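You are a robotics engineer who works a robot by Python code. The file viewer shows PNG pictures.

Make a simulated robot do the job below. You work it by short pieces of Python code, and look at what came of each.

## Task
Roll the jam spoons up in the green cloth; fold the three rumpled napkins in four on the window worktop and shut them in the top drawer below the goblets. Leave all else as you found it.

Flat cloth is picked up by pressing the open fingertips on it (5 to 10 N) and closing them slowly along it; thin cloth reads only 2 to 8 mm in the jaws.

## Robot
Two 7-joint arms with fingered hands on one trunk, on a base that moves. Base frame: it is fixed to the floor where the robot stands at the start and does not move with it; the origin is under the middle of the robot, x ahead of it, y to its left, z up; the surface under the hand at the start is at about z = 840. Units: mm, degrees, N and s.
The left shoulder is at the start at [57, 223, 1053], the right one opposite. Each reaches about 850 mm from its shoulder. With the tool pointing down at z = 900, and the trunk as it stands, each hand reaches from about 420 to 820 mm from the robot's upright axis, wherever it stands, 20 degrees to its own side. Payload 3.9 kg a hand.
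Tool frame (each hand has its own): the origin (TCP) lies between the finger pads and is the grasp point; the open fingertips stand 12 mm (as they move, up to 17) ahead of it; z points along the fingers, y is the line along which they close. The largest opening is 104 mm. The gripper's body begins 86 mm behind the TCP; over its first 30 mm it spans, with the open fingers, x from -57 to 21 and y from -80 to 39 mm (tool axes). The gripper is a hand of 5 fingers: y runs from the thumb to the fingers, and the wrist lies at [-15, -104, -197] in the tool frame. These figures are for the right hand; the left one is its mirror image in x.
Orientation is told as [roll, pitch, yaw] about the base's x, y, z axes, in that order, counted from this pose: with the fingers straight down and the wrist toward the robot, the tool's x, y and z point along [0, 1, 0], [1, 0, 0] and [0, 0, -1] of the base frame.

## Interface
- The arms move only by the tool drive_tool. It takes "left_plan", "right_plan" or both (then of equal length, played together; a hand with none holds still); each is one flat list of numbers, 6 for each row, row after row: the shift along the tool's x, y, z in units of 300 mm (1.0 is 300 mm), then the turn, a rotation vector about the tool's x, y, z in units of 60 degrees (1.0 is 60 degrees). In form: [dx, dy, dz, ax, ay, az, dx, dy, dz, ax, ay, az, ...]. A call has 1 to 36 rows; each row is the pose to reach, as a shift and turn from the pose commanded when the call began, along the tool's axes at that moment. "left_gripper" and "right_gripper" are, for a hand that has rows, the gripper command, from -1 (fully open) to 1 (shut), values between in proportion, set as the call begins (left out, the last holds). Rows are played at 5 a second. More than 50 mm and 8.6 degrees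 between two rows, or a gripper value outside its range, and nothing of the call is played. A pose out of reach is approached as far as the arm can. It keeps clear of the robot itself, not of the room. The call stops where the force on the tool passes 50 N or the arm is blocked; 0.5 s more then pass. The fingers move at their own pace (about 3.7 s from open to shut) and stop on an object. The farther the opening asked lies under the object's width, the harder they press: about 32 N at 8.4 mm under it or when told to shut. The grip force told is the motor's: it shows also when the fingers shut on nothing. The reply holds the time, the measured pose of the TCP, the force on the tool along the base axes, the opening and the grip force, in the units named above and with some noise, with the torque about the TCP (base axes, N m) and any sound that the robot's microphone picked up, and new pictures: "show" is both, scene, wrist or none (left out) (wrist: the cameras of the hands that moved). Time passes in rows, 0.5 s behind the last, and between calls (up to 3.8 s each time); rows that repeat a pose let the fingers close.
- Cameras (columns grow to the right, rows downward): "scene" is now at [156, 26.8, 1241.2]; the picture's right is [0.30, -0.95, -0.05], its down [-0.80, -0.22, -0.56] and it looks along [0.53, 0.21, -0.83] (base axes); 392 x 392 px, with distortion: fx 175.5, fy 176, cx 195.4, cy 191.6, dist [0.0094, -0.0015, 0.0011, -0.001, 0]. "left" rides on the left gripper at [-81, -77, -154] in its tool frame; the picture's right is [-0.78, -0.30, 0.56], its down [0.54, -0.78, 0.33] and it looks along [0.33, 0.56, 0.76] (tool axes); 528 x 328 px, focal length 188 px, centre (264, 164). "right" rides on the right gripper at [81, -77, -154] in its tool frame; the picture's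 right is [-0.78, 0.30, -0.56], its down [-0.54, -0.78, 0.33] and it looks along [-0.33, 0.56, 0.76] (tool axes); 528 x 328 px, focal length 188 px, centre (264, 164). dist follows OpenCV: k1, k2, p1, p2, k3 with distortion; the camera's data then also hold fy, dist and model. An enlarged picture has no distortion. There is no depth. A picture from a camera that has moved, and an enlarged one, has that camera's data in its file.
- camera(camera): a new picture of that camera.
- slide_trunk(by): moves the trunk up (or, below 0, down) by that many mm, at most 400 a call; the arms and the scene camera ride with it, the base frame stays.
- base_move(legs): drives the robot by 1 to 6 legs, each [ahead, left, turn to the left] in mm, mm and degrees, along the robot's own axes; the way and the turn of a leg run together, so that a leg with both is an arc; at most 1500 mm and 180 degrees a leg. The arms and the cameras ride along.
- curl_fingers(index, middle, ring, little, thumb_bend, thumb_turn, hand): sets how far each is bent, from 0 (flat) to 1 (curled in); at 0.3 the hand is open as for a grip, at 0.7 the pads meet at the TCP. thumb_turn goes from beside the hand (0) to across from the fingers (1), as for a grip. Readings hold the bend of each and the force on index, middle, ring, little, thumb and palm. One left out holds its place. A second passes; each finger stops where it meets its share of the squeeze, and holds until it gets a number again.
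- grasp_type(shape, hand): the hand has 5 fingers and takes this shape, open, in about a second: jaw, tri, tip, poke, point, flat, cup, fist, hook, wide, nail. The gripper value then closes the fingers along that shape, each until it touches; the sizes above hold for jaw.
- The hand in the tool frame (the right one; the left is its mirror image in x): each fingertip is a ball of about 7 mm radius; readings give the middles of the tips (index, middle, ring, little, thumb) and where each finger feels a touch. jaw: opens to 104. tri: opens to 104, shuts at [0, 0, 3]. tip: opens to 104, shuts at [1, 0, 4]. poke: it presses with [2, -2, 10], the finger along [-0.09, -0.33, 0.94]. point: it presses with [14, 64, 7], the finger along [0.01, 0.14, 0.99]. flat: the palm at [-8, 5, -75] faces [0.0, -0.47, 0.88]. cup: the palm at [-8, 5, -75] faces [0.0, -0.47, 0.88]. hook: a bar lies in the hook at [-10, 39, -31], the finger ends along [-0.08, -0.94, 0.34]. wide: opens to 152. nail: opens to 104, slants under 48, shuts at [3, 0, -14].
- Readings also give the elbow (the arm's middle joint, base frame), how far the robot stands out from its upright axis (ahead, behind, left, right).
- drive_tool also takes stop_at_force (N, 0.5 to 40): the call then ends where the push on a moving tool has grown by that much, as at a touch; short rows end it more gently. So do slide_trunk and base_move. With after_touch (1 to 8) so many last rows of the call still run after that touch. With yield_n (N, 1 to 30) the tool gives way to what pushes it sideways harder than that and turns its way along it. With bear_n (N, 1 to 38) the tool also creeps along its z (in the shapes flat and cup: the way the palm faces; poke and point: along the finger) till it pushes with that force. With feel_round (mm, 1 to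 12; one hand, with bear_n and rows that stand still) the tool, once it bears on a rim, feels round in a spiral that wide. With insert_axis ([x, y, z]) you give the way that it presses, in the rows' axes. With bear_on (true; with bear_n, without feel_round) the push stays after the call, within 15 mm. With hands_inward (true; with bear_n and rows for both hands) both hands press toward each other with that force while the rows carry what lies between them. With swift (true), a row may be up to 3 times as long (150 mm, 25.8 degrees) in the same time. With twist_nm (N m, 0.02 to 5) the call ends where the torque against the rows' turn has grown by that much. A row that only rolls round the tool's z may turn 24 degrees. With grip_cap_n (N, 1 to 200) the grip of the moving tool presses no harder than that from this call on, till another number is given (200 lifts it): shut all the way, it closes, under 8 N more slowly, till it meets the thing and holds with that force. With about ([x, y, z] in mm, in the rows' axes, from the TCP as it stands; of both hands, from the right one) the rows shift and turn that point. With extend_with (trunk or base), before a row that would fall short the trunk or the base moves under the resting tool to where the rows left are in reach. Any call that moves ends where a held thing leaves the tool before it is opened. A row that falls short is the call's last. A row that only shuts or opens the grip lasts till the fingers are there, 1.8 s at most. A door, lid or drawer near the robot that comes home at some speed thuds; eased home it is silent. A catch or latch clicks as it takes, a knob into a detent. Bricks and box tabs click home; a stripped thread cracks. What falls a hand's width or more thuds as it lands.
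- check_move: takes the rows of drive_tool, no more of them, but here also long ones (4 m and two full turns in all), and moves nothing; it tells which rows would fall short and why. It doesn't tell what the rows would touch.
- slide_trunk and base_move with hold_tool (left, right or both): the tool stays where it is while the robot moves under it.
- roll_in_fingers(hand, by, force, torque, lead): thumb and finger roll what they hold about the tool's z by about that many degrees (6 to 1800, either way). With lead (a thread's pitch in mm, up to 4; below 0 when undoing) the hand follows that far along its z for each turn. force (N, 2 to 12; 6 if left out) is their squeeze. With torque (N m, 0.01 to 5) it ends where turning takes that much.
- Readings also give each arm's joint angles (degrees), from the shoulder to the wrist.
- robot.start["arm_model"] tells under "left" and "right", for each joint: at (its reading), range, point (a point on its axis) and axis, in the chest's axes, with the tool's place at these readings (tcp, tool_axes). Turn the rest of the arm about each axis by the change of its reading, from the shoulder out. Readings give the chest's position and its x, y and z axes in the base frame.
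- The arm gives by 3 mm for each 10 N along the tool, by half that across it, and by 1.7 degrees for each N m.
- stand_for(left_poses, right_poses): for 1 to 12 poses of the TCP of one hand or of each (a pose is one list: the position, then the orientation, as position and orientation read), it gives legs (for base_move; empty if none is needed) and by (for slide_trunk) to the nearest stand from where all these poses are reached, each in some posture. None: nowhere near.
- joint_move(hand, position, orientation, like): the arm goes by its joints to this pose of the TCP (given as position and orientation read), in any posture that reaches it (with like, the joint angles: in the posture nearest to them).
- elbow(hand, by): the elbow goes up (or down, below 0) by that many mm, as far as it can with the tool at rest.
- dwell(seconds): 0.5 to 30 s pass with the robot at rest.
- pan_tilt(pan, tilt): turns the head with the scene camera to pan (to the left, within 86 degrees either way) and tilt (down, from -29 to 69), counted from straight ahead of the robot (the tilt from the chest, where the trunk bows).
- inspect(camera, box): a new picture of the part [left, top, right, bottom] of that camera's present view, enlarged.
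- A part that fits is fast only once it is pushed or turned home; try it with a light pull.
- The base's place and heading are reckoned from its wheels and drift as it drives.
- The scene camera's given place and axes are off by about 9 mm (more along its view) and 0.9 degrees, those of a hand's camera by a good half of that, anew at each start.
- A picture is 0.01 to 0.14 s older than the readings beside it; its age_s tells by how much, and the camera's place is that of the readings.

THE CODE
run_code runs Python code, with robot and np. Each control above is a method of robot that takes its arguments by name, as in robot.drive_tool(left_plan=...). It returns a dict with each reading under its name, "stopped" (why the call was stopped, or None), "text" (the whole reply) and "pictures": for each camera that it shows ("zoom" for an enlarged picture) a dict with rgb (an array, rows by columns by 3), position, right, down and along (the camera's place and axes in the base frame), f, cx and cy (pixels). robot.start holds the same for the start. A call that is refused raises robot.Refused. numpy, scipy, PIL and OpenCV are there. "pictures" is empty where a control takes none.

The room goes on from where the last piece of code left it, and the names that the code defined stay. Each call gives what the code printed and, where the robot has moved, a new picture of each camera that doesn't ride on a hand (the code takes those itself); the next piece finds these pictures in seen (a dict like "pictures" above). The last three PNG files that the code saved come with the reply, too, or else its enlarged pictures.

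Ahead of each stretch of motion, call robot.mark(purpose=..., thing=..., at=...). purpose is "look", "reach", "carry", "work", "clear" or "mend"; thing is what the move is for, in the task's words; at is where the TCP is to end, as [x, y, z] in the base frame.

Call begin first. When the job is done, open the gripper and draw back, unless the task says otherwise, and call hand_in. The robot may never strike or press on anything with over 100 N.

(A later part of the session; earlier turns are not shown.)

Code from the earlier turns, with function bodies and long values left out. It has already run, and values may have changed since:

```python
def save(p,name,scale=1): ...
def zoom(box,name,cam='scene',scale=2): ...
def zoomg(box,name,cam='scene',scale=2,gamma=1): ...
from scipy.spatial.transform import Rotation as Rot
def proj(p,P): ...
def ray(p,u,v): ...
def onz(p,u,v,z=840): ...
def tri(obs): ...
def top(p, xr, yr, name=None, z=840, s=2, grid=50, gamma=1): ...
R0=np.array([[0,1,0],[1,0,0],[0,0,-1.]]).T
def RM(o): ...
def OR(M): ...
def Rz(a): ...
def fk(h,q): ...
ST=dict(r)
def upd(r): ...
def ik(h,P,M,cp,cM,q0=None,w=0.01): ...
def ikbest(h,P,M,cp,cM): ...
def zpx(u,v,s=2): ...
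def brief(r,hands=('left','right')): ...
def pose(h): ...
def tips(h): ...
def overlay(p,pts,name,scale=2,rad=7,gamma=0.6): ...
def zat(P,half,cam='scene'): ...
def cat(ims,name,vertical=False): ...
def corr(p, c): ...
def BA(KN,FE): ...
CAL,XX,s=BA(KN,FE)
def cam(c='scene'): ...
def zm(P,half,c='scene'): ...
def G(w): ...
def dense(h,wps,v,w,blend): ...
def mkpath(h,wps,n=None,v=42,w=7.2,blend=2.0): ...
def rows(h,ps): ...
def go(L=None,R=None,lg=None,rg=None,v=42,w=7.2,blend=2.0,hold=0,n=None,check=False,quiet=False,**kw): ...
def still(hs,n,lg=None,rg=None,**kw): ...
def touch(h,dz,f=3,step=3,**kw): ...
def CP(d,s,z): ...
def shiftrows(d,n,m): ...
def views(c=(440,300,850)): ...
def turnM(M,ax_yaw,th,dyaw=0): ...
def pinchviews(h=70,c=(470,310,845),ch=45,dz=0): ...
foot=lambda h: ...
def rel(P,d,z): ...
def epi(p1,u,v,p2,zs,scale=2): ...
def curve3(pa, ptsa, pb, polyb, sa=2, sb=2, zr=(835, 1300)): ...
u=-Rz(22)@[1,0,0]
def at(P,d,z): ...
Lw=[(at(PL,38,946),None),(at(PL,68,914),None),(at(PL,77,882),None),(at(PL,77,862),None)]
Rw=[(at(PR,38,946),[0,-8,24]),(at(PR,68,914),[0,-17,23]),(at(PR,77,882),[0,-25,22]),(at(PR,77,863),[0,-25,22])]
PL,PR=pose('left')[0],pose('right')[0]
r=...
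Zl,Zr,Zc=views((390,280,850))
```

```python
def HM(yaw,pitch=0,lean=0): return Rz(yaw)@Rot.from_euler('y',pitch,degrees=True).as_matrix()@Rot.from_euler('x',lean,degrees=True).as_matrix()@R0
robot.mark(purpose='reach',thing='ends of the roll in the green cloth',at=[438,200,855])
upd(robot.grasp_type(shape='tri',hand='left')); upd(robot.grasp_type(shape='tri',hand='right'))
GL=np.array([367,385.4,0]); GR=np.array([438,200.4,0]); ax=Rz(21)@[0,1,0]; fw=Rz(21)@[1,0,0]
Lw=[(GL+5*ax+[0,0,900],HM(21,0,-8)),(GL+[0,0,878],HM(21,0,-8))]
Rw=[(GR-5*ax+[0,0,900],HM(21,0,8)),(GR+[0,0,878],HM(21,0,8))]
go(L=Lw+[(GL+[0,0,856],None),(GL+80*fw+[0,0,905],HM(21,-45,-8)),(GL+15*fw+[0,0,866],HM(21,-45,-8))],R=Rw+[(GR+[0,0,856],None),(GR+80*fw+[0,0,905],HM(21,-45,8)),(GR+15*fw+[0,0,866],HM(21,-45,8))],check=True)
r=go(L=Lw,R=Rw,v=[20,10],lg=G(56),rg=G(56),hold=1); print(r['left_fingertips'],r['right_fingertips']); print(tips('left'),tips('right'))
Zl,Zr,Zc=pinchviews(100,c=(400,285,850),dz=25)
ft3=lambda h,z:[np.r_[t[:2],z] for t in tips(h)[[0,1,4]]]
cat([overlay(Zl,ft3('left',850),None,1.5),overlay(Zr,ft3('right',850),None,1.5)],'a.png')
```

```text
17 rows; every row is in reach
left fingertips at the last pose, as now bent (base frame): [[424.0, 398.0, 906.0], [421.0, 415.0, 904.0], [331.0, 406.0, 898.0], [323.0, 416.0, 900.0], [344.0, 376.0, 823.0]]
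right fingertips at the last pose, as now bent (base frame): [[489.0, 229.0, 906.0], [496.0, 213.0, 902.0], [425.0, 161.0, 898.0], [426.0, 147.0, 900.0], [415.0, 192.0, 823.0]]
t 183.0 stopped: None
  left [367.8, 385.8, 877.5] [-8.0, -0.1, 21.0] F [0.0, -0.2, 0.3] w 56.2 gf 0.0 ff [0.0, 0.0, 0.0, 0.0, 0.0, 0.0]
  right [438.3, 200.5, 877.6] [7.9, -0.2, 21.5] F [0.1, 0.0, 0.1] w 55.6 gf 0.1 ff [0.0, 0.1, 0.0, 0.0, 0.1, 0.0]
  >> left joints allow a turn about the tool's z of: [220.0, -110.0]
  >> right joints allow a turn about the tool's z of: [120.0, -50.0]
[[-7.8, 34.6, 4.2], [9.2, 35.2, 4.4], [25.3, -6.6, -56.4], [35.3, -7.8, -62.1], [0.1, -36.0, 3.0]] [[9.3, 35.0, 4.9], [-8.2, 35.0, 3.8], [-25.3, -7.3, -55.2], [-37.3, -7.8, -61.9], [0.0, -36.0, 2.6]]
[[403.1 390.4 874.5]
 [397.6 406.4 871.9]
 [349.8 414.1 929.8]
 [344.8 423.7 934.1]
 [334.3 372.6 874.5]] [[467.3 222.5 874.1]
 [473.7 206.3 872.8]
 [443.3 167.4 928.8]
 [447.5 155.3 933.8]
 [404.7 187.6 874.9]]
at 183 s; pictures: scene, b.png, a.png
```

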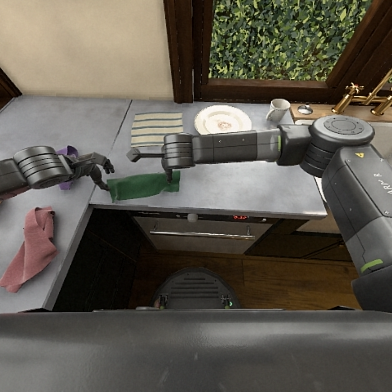

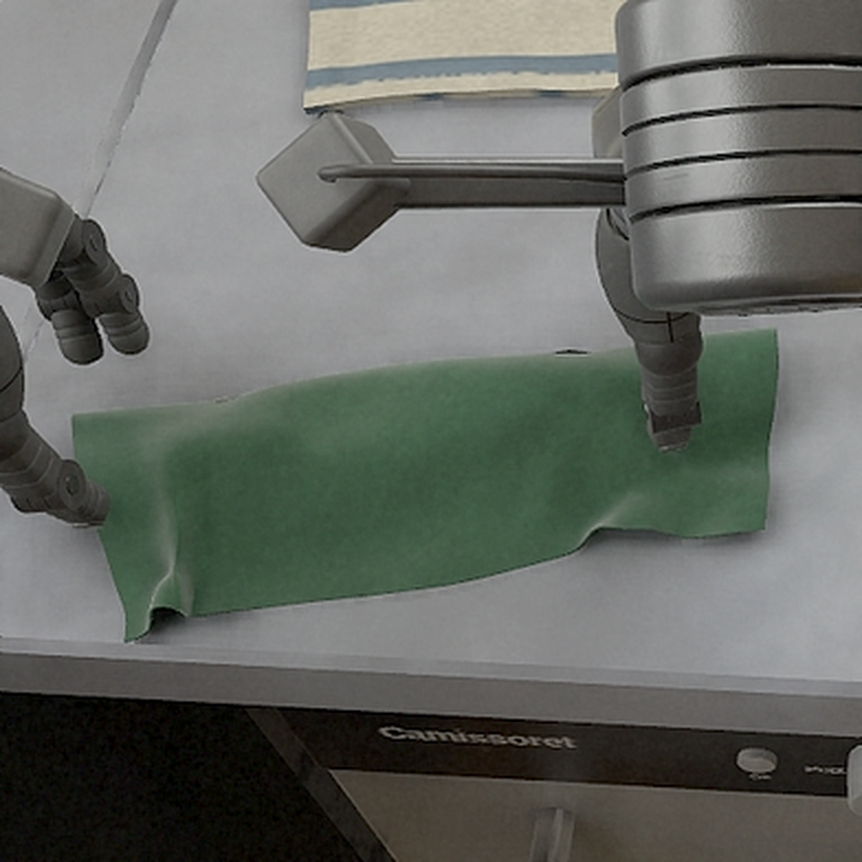

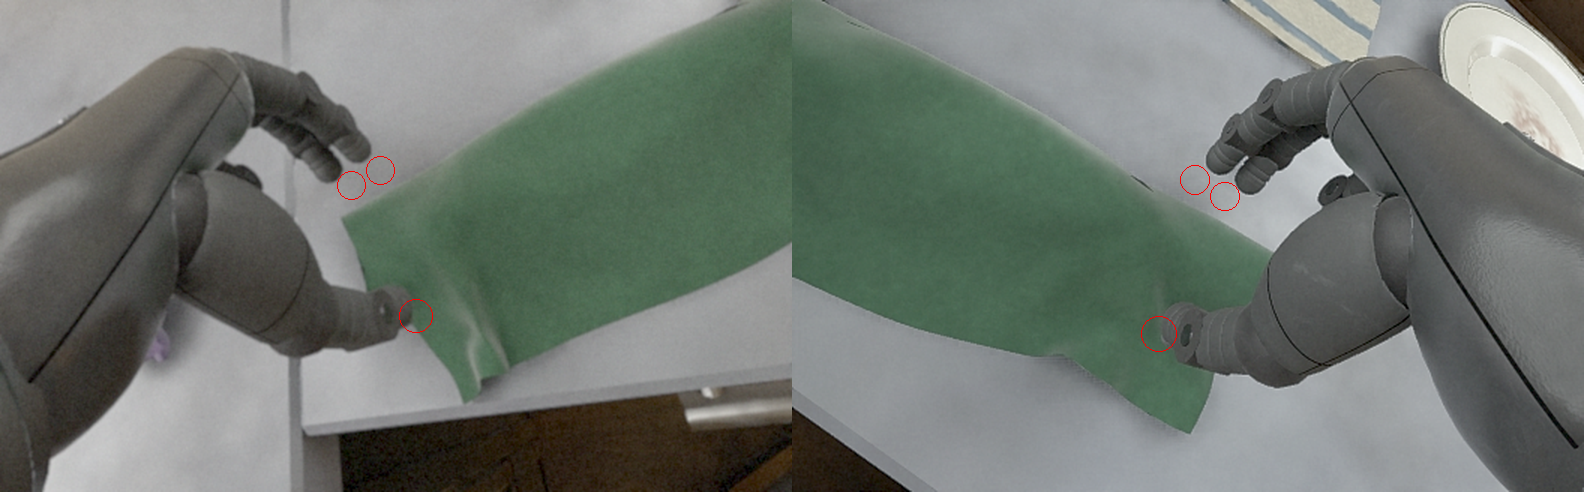

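```python
r=go(L=[(GL-4*ax-2*fw+[0,0,855],None)],R=[(GR-2*fw+[0,0,854.5],None)],v=8,blend=1.2,stop_at_force=6)
PL,PR=pose('left')[0],pose('right')[0]
r=go(L=[(PL-2*ax,None)],R=[(PR+2*ax,None)],v=.4,blend=1,hold=4,lg=1,rg=1,grip_cap_n=12); print(r['left_fingertips'],r['right_fingertips'])
Zl,Zr,Zc=pinchviews(100,c=(400,285,850),dz=0)
```

```text
t 184.7 stopped: None
  left [366.2, 381.0, 855.2] [-8.1, -0.1, 21.0] F [0.1, -0.2, 0.3] w 56.2 gf 0.0 ff [0.0, 0.0, 0.0, 0.0, 0.0, 0.1]
  right [436.0, 199.7, 854.7] [7.9, -0.2, 21.5] F [0.2, 0.1, 0.2] w 55.6 gf 0.1 ff [0.1, 0.0, 0.0, 0.0, 0.0, 0.1]
  >> left joints allow a turn about the tool's z of: [40.0, -110.0]
  >> right joints allow a turn about the tool's z of: [120.0, -50.0]
t 189.2 stopped: None
  left [366.9, 379.1, 856.0] [-8.1, -0.1, 21.0] F [-0.3, 0.5, 2.0] w 0.0 gf 12.2 ff [0.0, 0.0, 0.0, 0.0, 0.1, 0.0]
  right [435.2, 201.1, 855.3] [7.9, -0.2, 21.5] F [0.4, -0.5, 0.9] w 0.0 gf 12.4 ff [0.1, 0.0, 0.0, 0.0, 0.0, 0.0]
  >> left_mean force: [-0.3, 0.4, 1.89]
  >> right_mean force: [0.4, -0.43, 0.88]
  >> left joints allow a turn about the tool's z of: [40.0, -110.0]
  >> right joints allow a turn about the tool's z of: [120.0, -50.0]
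[[-9.8, 3.2, 4.2], [9.1, 4.2, 4.9], [25.8, -3.4, -65.5], [37.1, -6.3, -71.1], [-0.5, -10.9, 3.5]] [[9.9, 0.9, 3.5], [-6.0, 4.1, 4.8], [-24.5, -3.4, -66.1], [-36.2, -5.7, -71.0], [-1.3, -11.2, 2.7]]
at 189 s; pictures: scene, a.png, b.png
```

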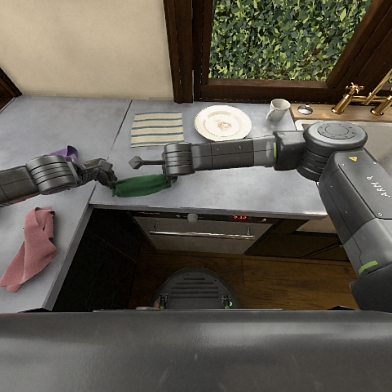

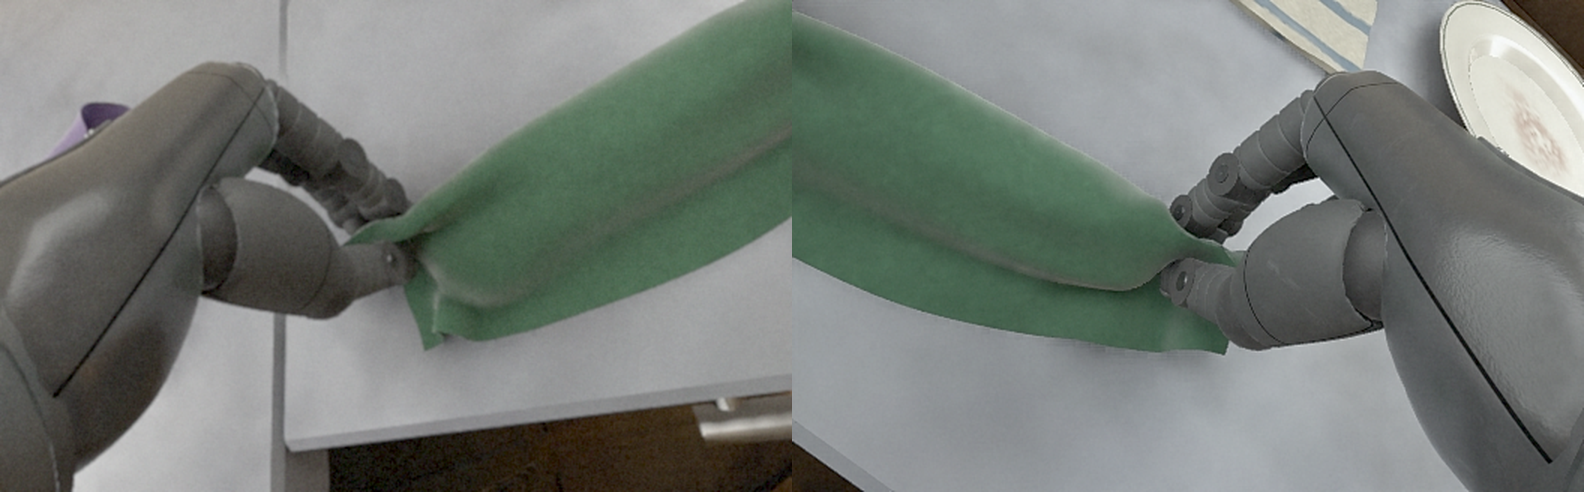

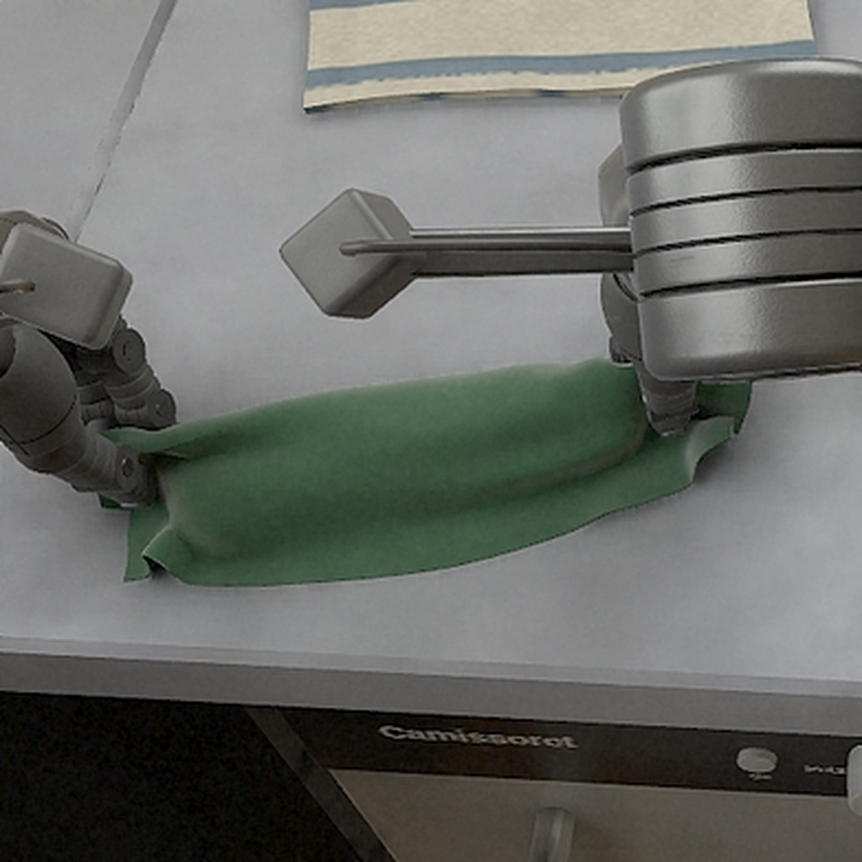

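```python
robot.mark(purpose='work',thing='roll in the green cloth, turn its edge under',at=list(PR+25*fw+[0,0,12]))
PL,PR=pose('left')[0],pose('right')[0]
Lw=[(PL+5*fw+[0,0,20],None),(PL+45*fw+[0,0,45],HM(21,-25,-8)),(PL+72*fw+[0,0,48],HM(21,-48,-8))]
Rw=[(PR+5*fw+[0,0,20],None),(PR+45*fw+[0,0,45],HM(21,-25,8)),(PR+72*fw+[0,0,48],HM(21,-48,8))]
r=go(L=Lw,R=Rw,v=11,w=6); print(r['left_elbow'],r['right_elbow'])
Zl=zm([460,320,880],110,'left'); Zr=zm([470,300,880],110,'right')
cat([overlay(Zl,[],None,1.5),overlay(Zr,[],None,1.5)],'a.png')
Zc=zm([465,315,880],45); overlay(Zc,[],'b.png',2.2,gamma=.6)
```

```text
t 192.1 stopped: None
  left [433.8, 405.1, 903.6] [-7.8, -47.9, 21.2] F [0.0, -0.7, -0.9] w 0.0 gf 12.1 ff [0.0, 0.1, 0.1, 0.0, 0.0, 0.0]
  right [503.0, 226.7, 902.3] [7.7, -48.0, 20.8] F [-0.6, 0.5, -0.7] w 0.0 gf 12.1 ff [0.1, 0.1, 0.1, 0.0, 0.1, 0.0]
  >> left joints allow a turn about the tool's z of: [60.0, -110.0]
  >> right joints allow a turn about the tool's z of: [120.0, -220.0]
[13.0, 553.0, 1075.1] [382.0, -164.0, 1066.0]
at 192 s; pictures: scene, a.png, b.png
```

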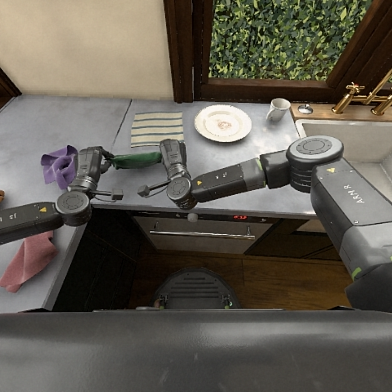

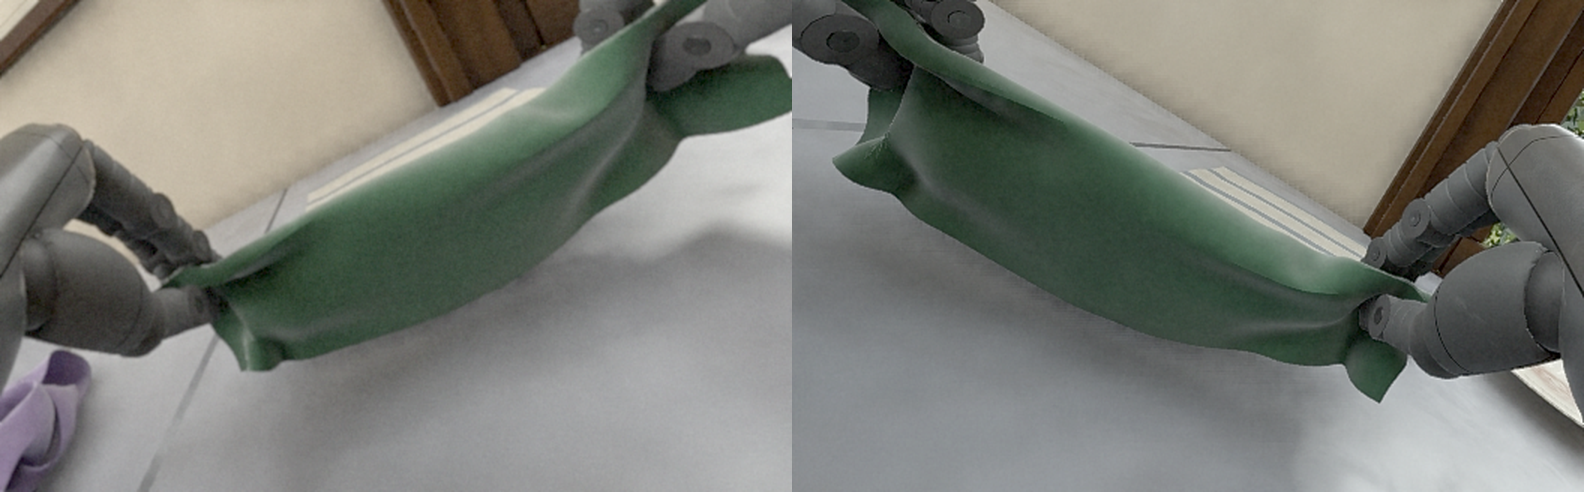

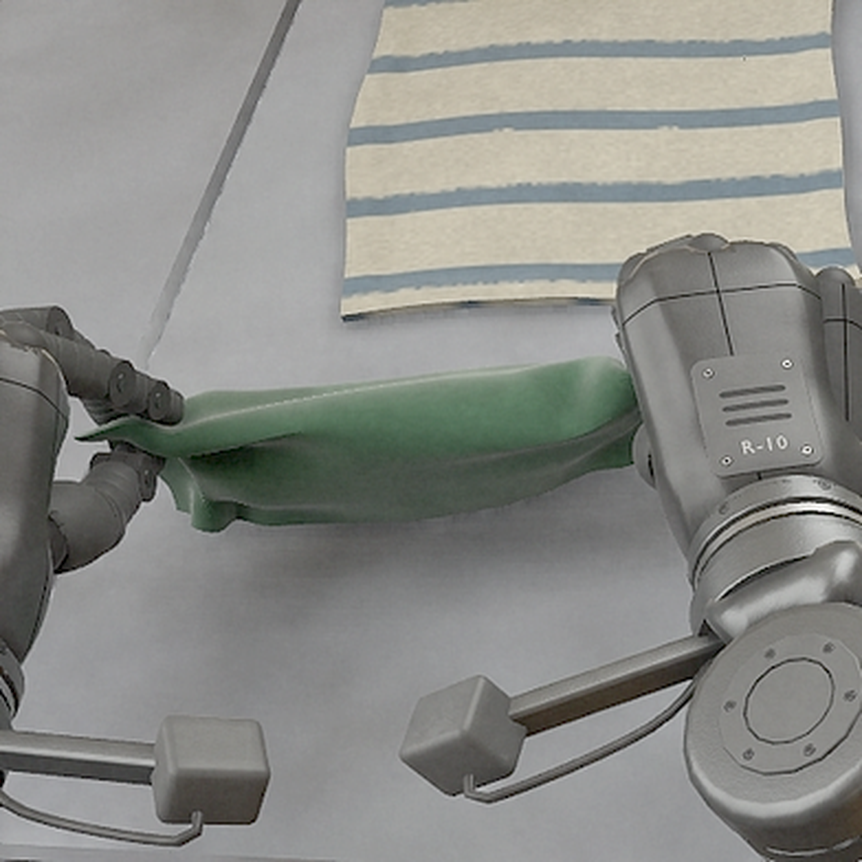

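```python
edgeC=[(195,528),(240,518),(300,524),(400,523),(470,513),(530,497),(590,470),(630,465)]
PL,PR=pose('left')[0],pose('right')[0]; mid=(PL+PR)/2
for X,e in curve3(Zl,[(300,358),(370,340),(450,310),(530,270),(590,215),(650,180)],Zc,edgeC,1.5,2.2,zr=(835,910)): print(X,e,'fw',round((X-mid)@fw),'s',round((X-mid)@ax))
for X,e in curve3(Zr,[(920-792,215),(1000-792,262),(1090-792,310),(1170-792,342),(1260-792,355)],Zc,edgeC,1.5,2.2,zr=(835,910)): print(X,e,'fw',round((X-mid)@fw),'s',round((X-mid)@ax))
for z in (880,895,910): X=onz(Zc,*zpx(400,380,2.2),z); print(z,round((X-mid)@fw),round((X-mid)@ax))
print(Zl['position'],Zr['position'])
```

```text
[437.2 377.8 852.3] 0.2 fw -7 s 69
[443.9 348.1 849.3] 0.1 fw -11 s 39
[453.  317.  848.8] 0.1 fw -14 s 7
[468.8 288.  847.8] 0.1 fw -10 s -26
[476.6 264.2 858.6] 0.1 fw -11 s -51
[486.2 244.3 860.1] 0.1 fw -9 s -73
[440.2 379.1 848.1] 0.0 fw -4 s 69
[445.2 346.8 848.4] 0.3 fw -11 s 37
[457.2 315.4 845.2] 0.2 fw -11 s 4
[475.2 289.5 841.1] 0.1 fw -3 s -27
[490.  257.4 850.8] 0.1 fw -1 s -62
880 29 8
895 14 4
910 -1 -1
[291.8 282.4 951. ] [321.5 222.7 953.8]
at 192 s; pictures: none, as the robot has not moved
```

```python
def both(ds,pit):
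    return dict(L=[(PL+a*fw+[0,0,z],HM(21,p,-8)) for (a,z),p in zip(ds,pit)],R=[(PR+a*fw+[0,0,z+1],HM(21,p,8)) for (a,z),p in zip(ds,pit)])
r=go(**both([(-14,-9),(-40,-27),(-48,-38)],[-50,-50,-48]),v=7,stop_at_force=5)
Zl=zm([430,305,860],110,'left'); Zr=zm([430,295,860],110,'right')
cat([overlay(Zl,[],None,1.5),overlay(Zr,[],None,1.5)],'a.png')
Zc=zm([425,300,860],45); overlay(Zc,[],'b.png',2.2,gamma=.6)
```

```text
t 195.5 stopped: None
  left [389.2, 387.9, 865.7] [-7.8, -48.3, 20.9] F [-0.1, -0.5, 0.6] w 0.0 gf 11.9 ff [0.1, 0.0, 0.1, 0.0, 0.1, 0.0]
  right [457.8, 209.8, 865.5] [8.1, -48.0, 21.1] F [-0.1, 0.1, 0.0] w 0.0 gf 12.1 ff [0.0, 0.0, 0.0, 0.0, 0.0, 0.0]
  >> left joints allow a turn about the tool's z of: [70.0, -110.0]
  >> right joints allow a turn about the tool's z of: [110.0, -200.0]
at 196 s; pictures: scene, a.png, b.png
```

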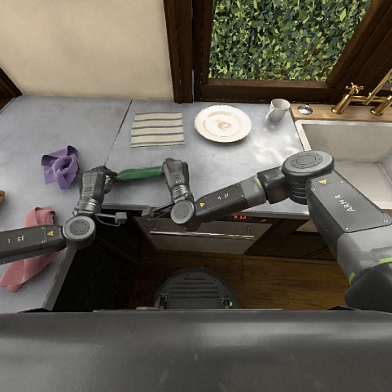

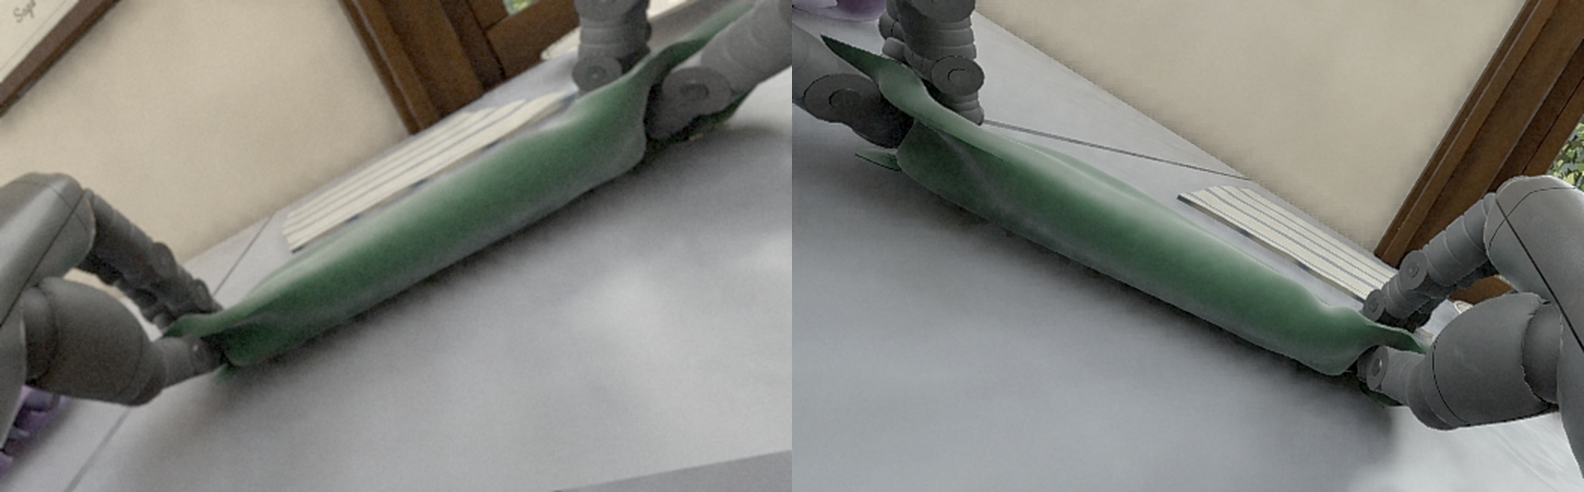

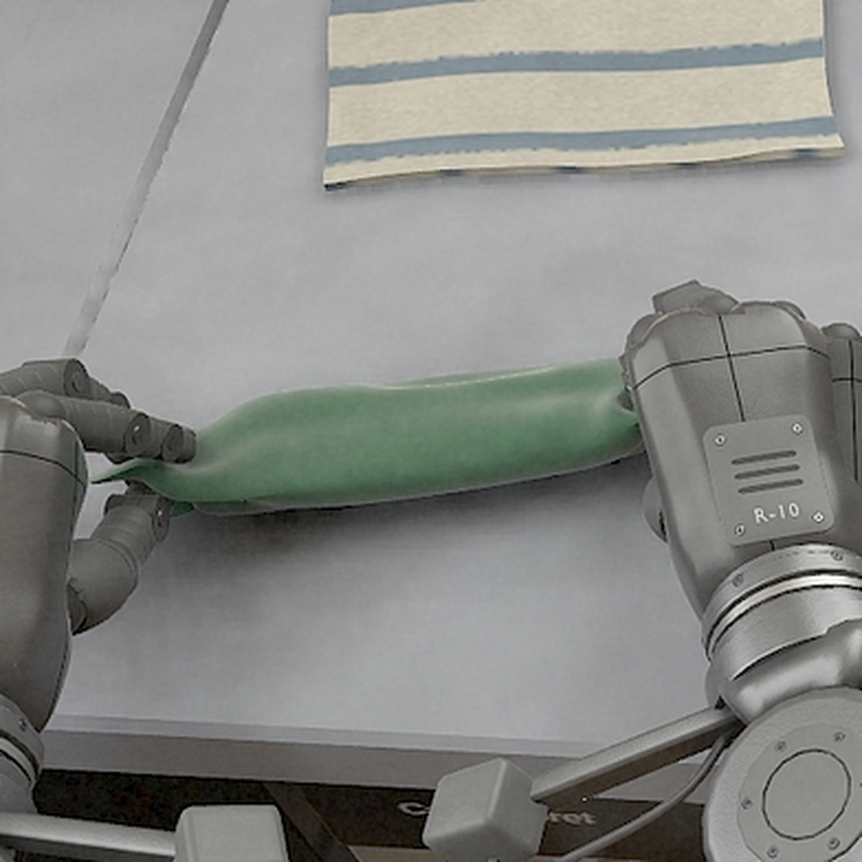

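```python
robot.mark(purpose='clear',thing='roll in the green cloth',at=[430,80,950])
PL,PR=pose('left')[0],pose('right')[0]
r=go(L=[(PL+[0,0,2]-2*fw,None)],R=[(PR+[0,0,2]-2*fw,None)],v=2,blend=1,hold=1,lg=G(18),rg=G(18))
Lw=[(PL+28*ax-18*fw+[0,0,12],None),(PL+45*ax-30*fw+[0,0,70],HM(10,-20,-4)),([370,440,965],HM(0,0,0))]
Rw=[(PR-32*ax-18*fw+[0,0,12],None),(PR-70*ax-30*fw+[0,0,65],HM(25,-20,4)),([450,60,965],HM(30,0,0))]
r=go(L=Lw,R=Rw,v=[10,25,35])
Zl,Zr,Zc=views((425,300,850)); top(Zc,(320,520),(140,480),'c.png',z=850,s=3,grid=20,gamma=.55)
```

```text
t 197.3 stopped: None
  left [387.5, 387.4, 867.0] [-7.8, -48.3, 20.9] F [0.1, -0.6, 0.0] w 19.2 gf 0.0 ff [0.1, 0.1, 0.1, 0.0, 0.1, 0.1]
  right [456.1, 209.3, 867.7] [8.1, -48.0, 21.1] F [-0.2, 0.2, -0.5] w 19.4 gf 0.1 ff [0.0, 0.0, 0.1, 0.0, 0.1, 0.0]
  >> left joints allow a turn about the tool's z of: [70.0, -100.0]
  >> right joints allow a turn about the tool's z of: [110.0, -200.0]
t 200.4 stopped: None
  left [369.7, 440.5, 965.4] [-0.3, 0.4, -0.3] F [-0.4, -0.1, 0.3] w 19.2 gf 0.1 ff [0.0, 0.0, 0.0, 0.0, 0.0, 0.0]
  right [450.1, 60.3, 965.1] [0.0, -0.2, 29.8] F [0.2, -0.1, 0.1] w 19.4 gf 0.2 ff [0.0, 0.0, 0.0, 0.0, 0.1, 0.1]
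  >> left joints allow a turn about the tool's z of: [190.0, -140.0]
  >> right joints allow a turn about the tool's z of: [120.0, -220.0]
at 200 s; pictures: scene, a.png, b.png, c.png
```

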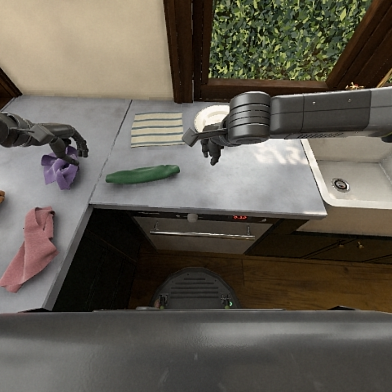

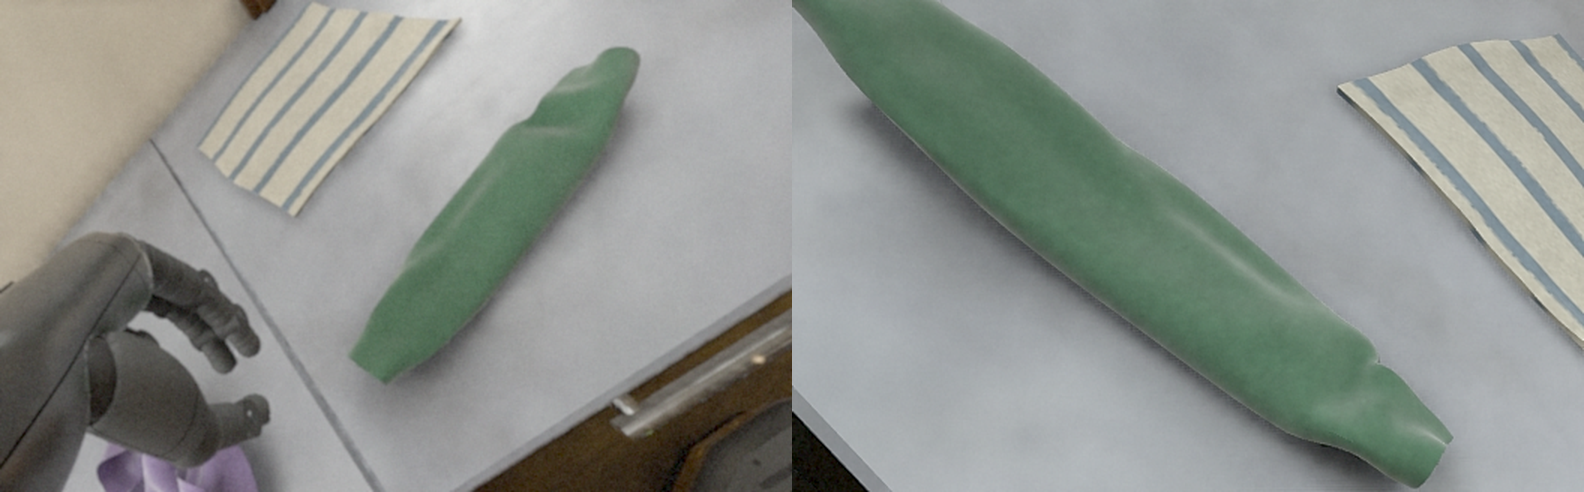

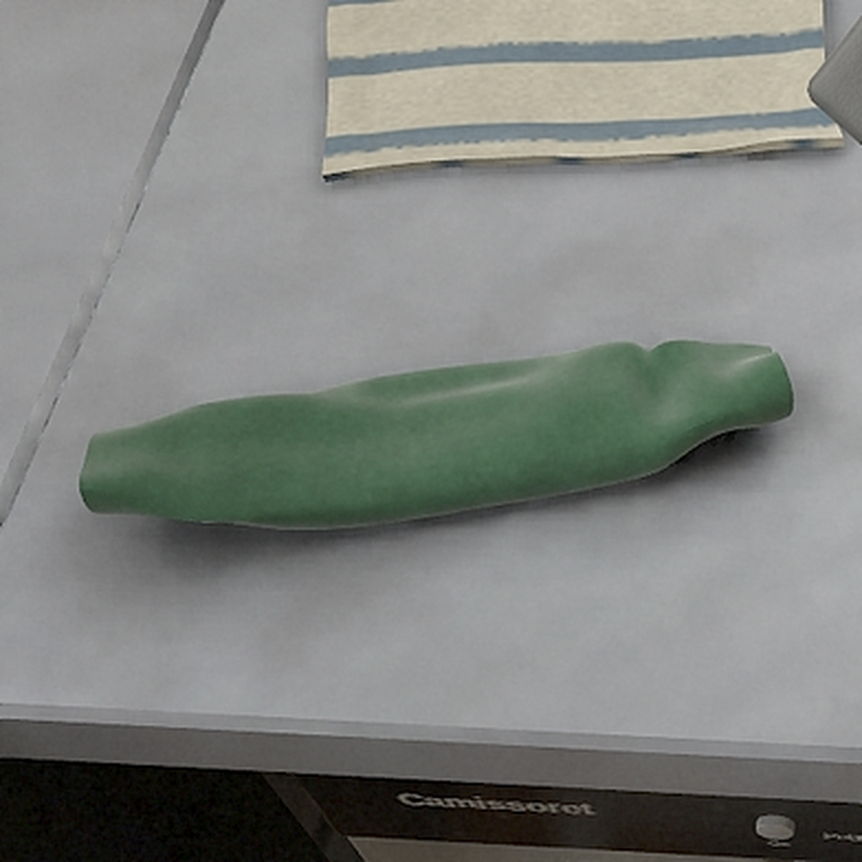

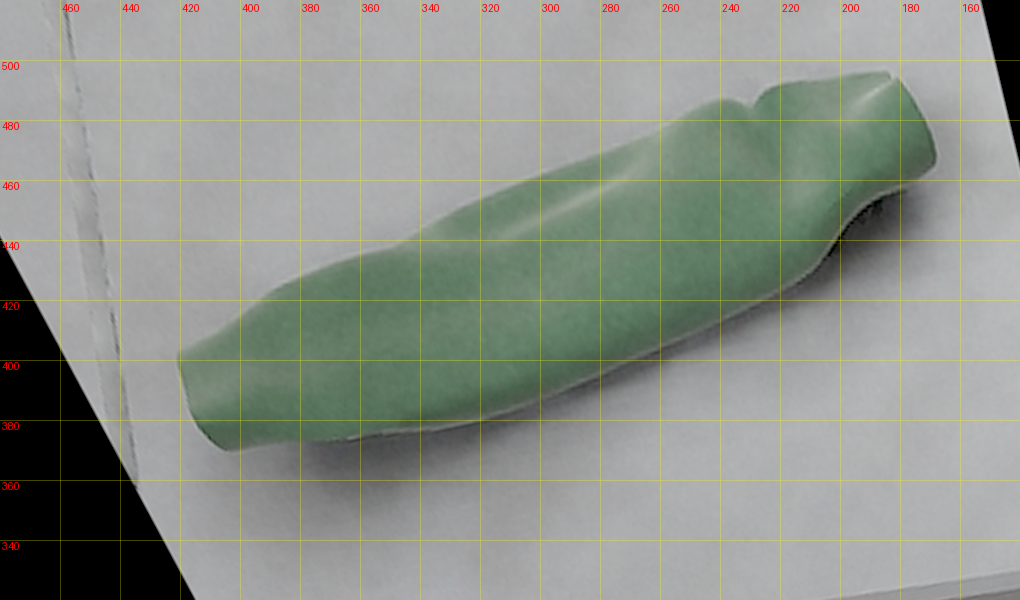

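```python
robot.mark(purpose='look',thing='floor for turning to the window worktop',at=ST['right_position'])
r=robot.pan_tilt(pan=-86,tilt=42); upd(r); S2=corr(r['pictures']['scene'],CAL['scene']); overlay(S2,[],'a.png',2.5,gamma=.6)
top(S2,(-1200,900),(-2000,200),'b.png',z=0,s=0.45,grid=200,gamma=.6)
```

```text
at 202 s; pictures: scene, a.png, b.png
```

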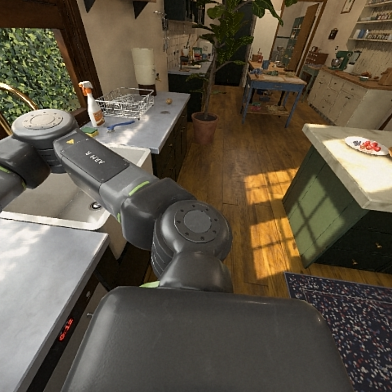

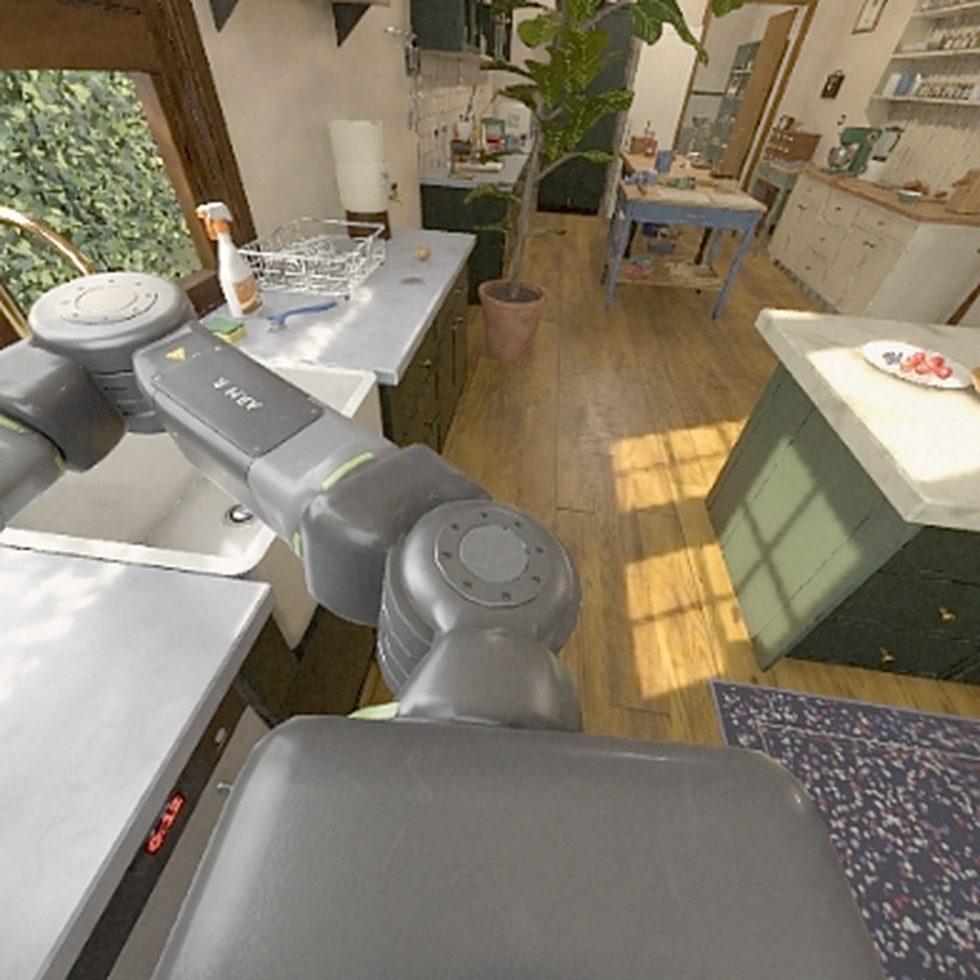

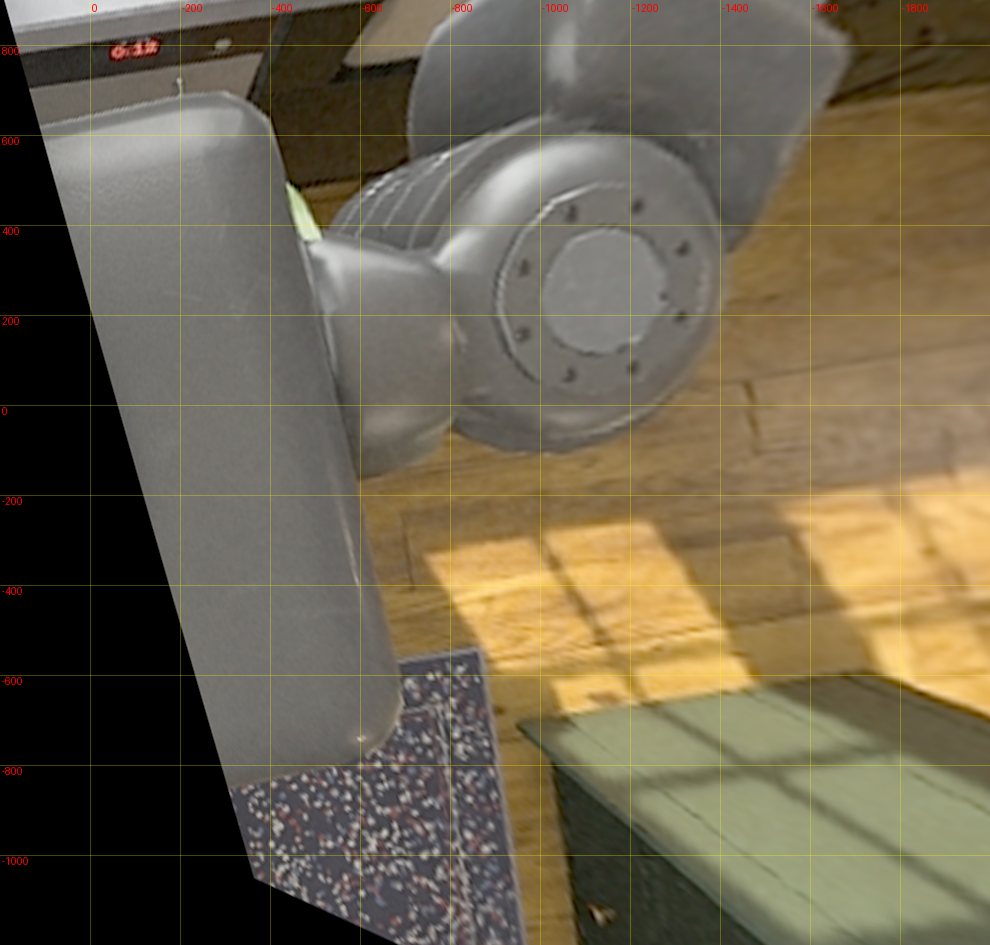

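```python
robot.mark(purpose='reach',thing='rumpled napkins',at=[-50,430,965])
r=robot.base_move(legs=[[-40,-20,43],[-20,10,43.4]]); brief(r); print(r['robot x, y, heading'],r['stands out'])
robot.mark(purpose='look',thing='rumpled napkins and goblets',at=r['right_position'])
r=robot.pan_tilt(pan=-8,tilt=42); upd(r); S=corr(r['pictures']['scene'],CAL['scene']); overlay(S,[],'a.png',2.6,gamma=.8)
```

```text
t 206.9 stopped: None
  left [-431.8, 363.2, 965.2] [-0.2, 0.3, 85.6] F [0.2, -0.4, 0.3] w 19.2 gf 0.1 ff [0.0, 0.0, 0.0, 0.0, 0.0, 0.0]
  right [-46.7, 414.7, 964.9] [0.0, -0.2, 115.5] F [0.2, 0.1, 0.0] w 19.4 gf 0.1 ff [0.0, 0.0, 0.0, 0.0, 0.0, 0.1]
[-37.8, -41.5, 97.9] [510.0, 380.0, 610.0, 460.0]
at 209 s; pictures: scene, a.png
```

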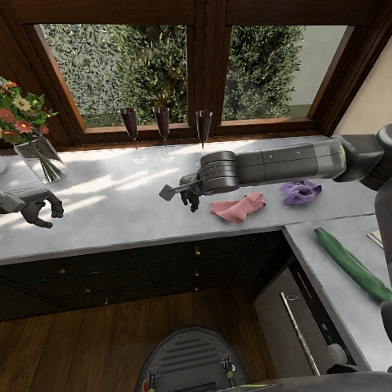

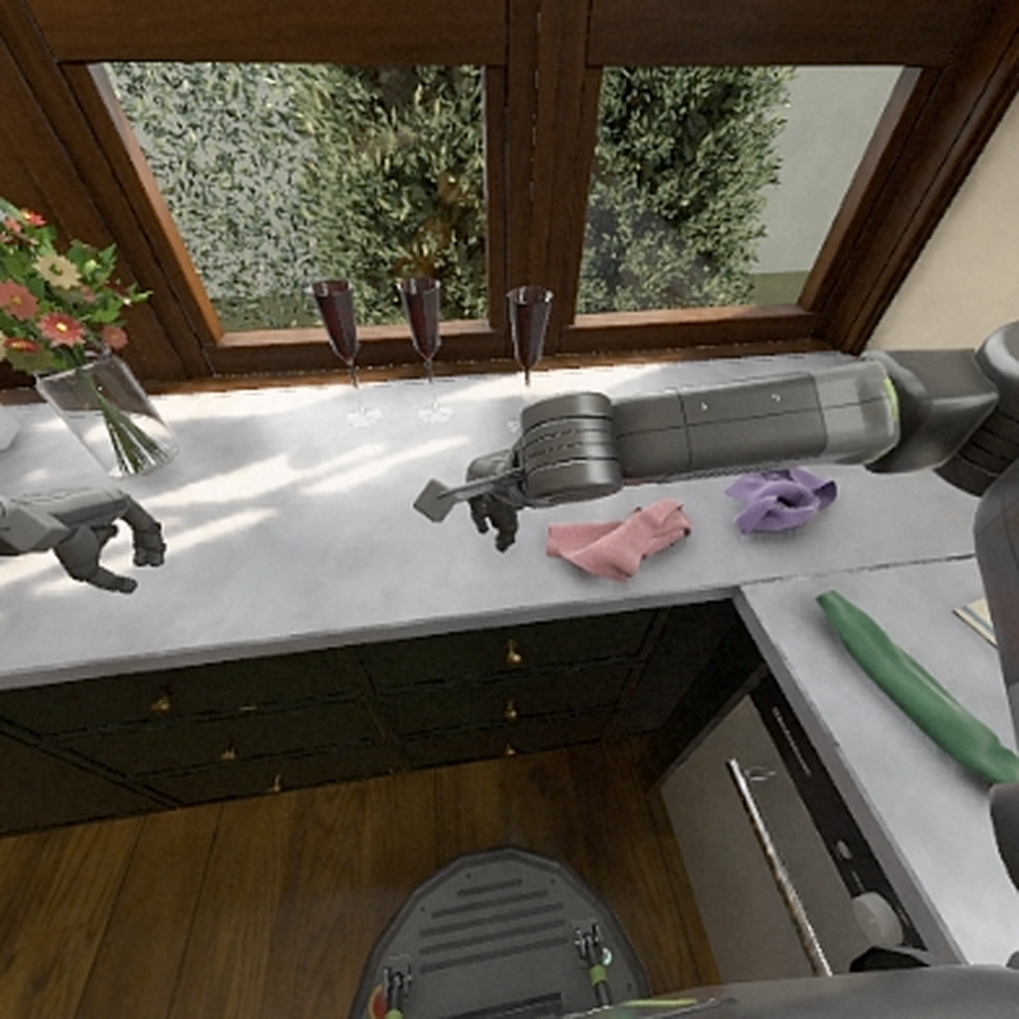

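```python
PHI=98.4; RK=Rz(PHI)
def toK(p):
    q=dict(p)
    for k in('position','right','down','along'): q[k]=RK.T@p[k]
    return q
def pose(h): return RK.T@np.array(ST[h+'_position'],float),RK.T@RM(ST[h+'_orientation'])
def cam(c='scene'): return toK(corr(robot.camera(camera=c)['pictures'][c],CAL[c]))
def zm(P,half,c='scene'): return toK(corr(zat(RK@np.array(P,float),half,c),CAL[c]))
def zb(box,c='scene'): return toK(corr(robot.inspect(camera=c,box=box)['pictures']['zoom'],CAL[c]))
def mark(p,t,at): robot.mark(purpose=p,thing=t,at=[float(x) for x in RK@np.array(at,float)])
def base(): b=ST['robot x, y, heading']; return np.r_[(RK.T@[b[0],b[1],0])[:2],b[2]-PHI]
def chest(): return RK.T@np.array(ST['chest position']),RK.T@np.array(ST['chest axes']).T
def elbow(h): return RK.T@np.array(ST[h+'_elbow'])
def brief(r,hands=('left','right')):
    upd(r); print('t',r.get('t'),'stopped:',r.get('stopped'))
    for h in hands:
        P,M=pose(h); f=np.array(r[h+'_fingertips'])
        print(' ',h,P,OR(M),'F',RK.T@r[h+'_wrist_force'],'w',r[h+'_width'],'gf',r[h+'_finger_force'],'gap',round(float(np.linalg.norm(f[0]-f[4])),1),'elbow',elbow(h).round())
    known=set(robot.start.keys())
    for line in r['text'].split('\n'):
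        k=line.split(':')[0]
        if k not in known and 'joints allow' not in k and 'mean force' not in k and not k.startswith('stopped'): print('  >>',line)
    return r
S=cam(); print(base(),pose('left')[0],pose('right')[0])
top(S,(250,1100),(-800,900),'a.png',z=840,s=.9,grid=100,gamma=.9)
def onx(p,u,v,x):
    d=ray(p,u,v); return p['position']+d*(x-p['position'][0])/d[0]
for nm,uv in dict(g1=(364,417),g2=(435,412),g3=(527,425),vase=(143,462),corner=(738,590),edgeL=(5,680)).items(): print(nm,onz(S,*zpx(*uv,2.6),840))
for nm,uv in dict(kL=(163,703),kR=(513,655),div=(365,665),rightend=(665,615),leftend=(5,720)).items(): print(nm,[onx(S,*zpx(*uv,2.6),x) for x in (400,430)])
Zd=zb([30,230,290,330]); overlay(Zd,[],'b.png',3.5,gamma=.4)
```

```text
[-35.5  43.5  -0.5] [422.1 374.9 965.2] [416.7 -13.8 965.1]
g1 [864.5 190.5 840. ]
g2 [862.3  50.1 840. ]
g3 [ 792.7 -126.8  840. ]
vase [779.4 563.6 840. ]
corner [ 375.3 -347.   840. ]
edgeL [387.7 563.5 840. ]
kL [array([400. , 466.7, 700. ]), array([430. , 507. , 638.6])]
kR [array([400. , -38.3, 690.2]), array([430. , -44.1, 627.9])]
div [array([400. , 181.4, 726.1]), array([430. , 195.7, 667. ])]
rightend [array([ 400. , -274.4,  751.1]), array([ 430. , -301.7,  694.3])]
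leftend [array([400. , 653.3, 718.3]), array([430. , 710.7, 658.6])]
at 209 s; pictures: a.png, b.png
```

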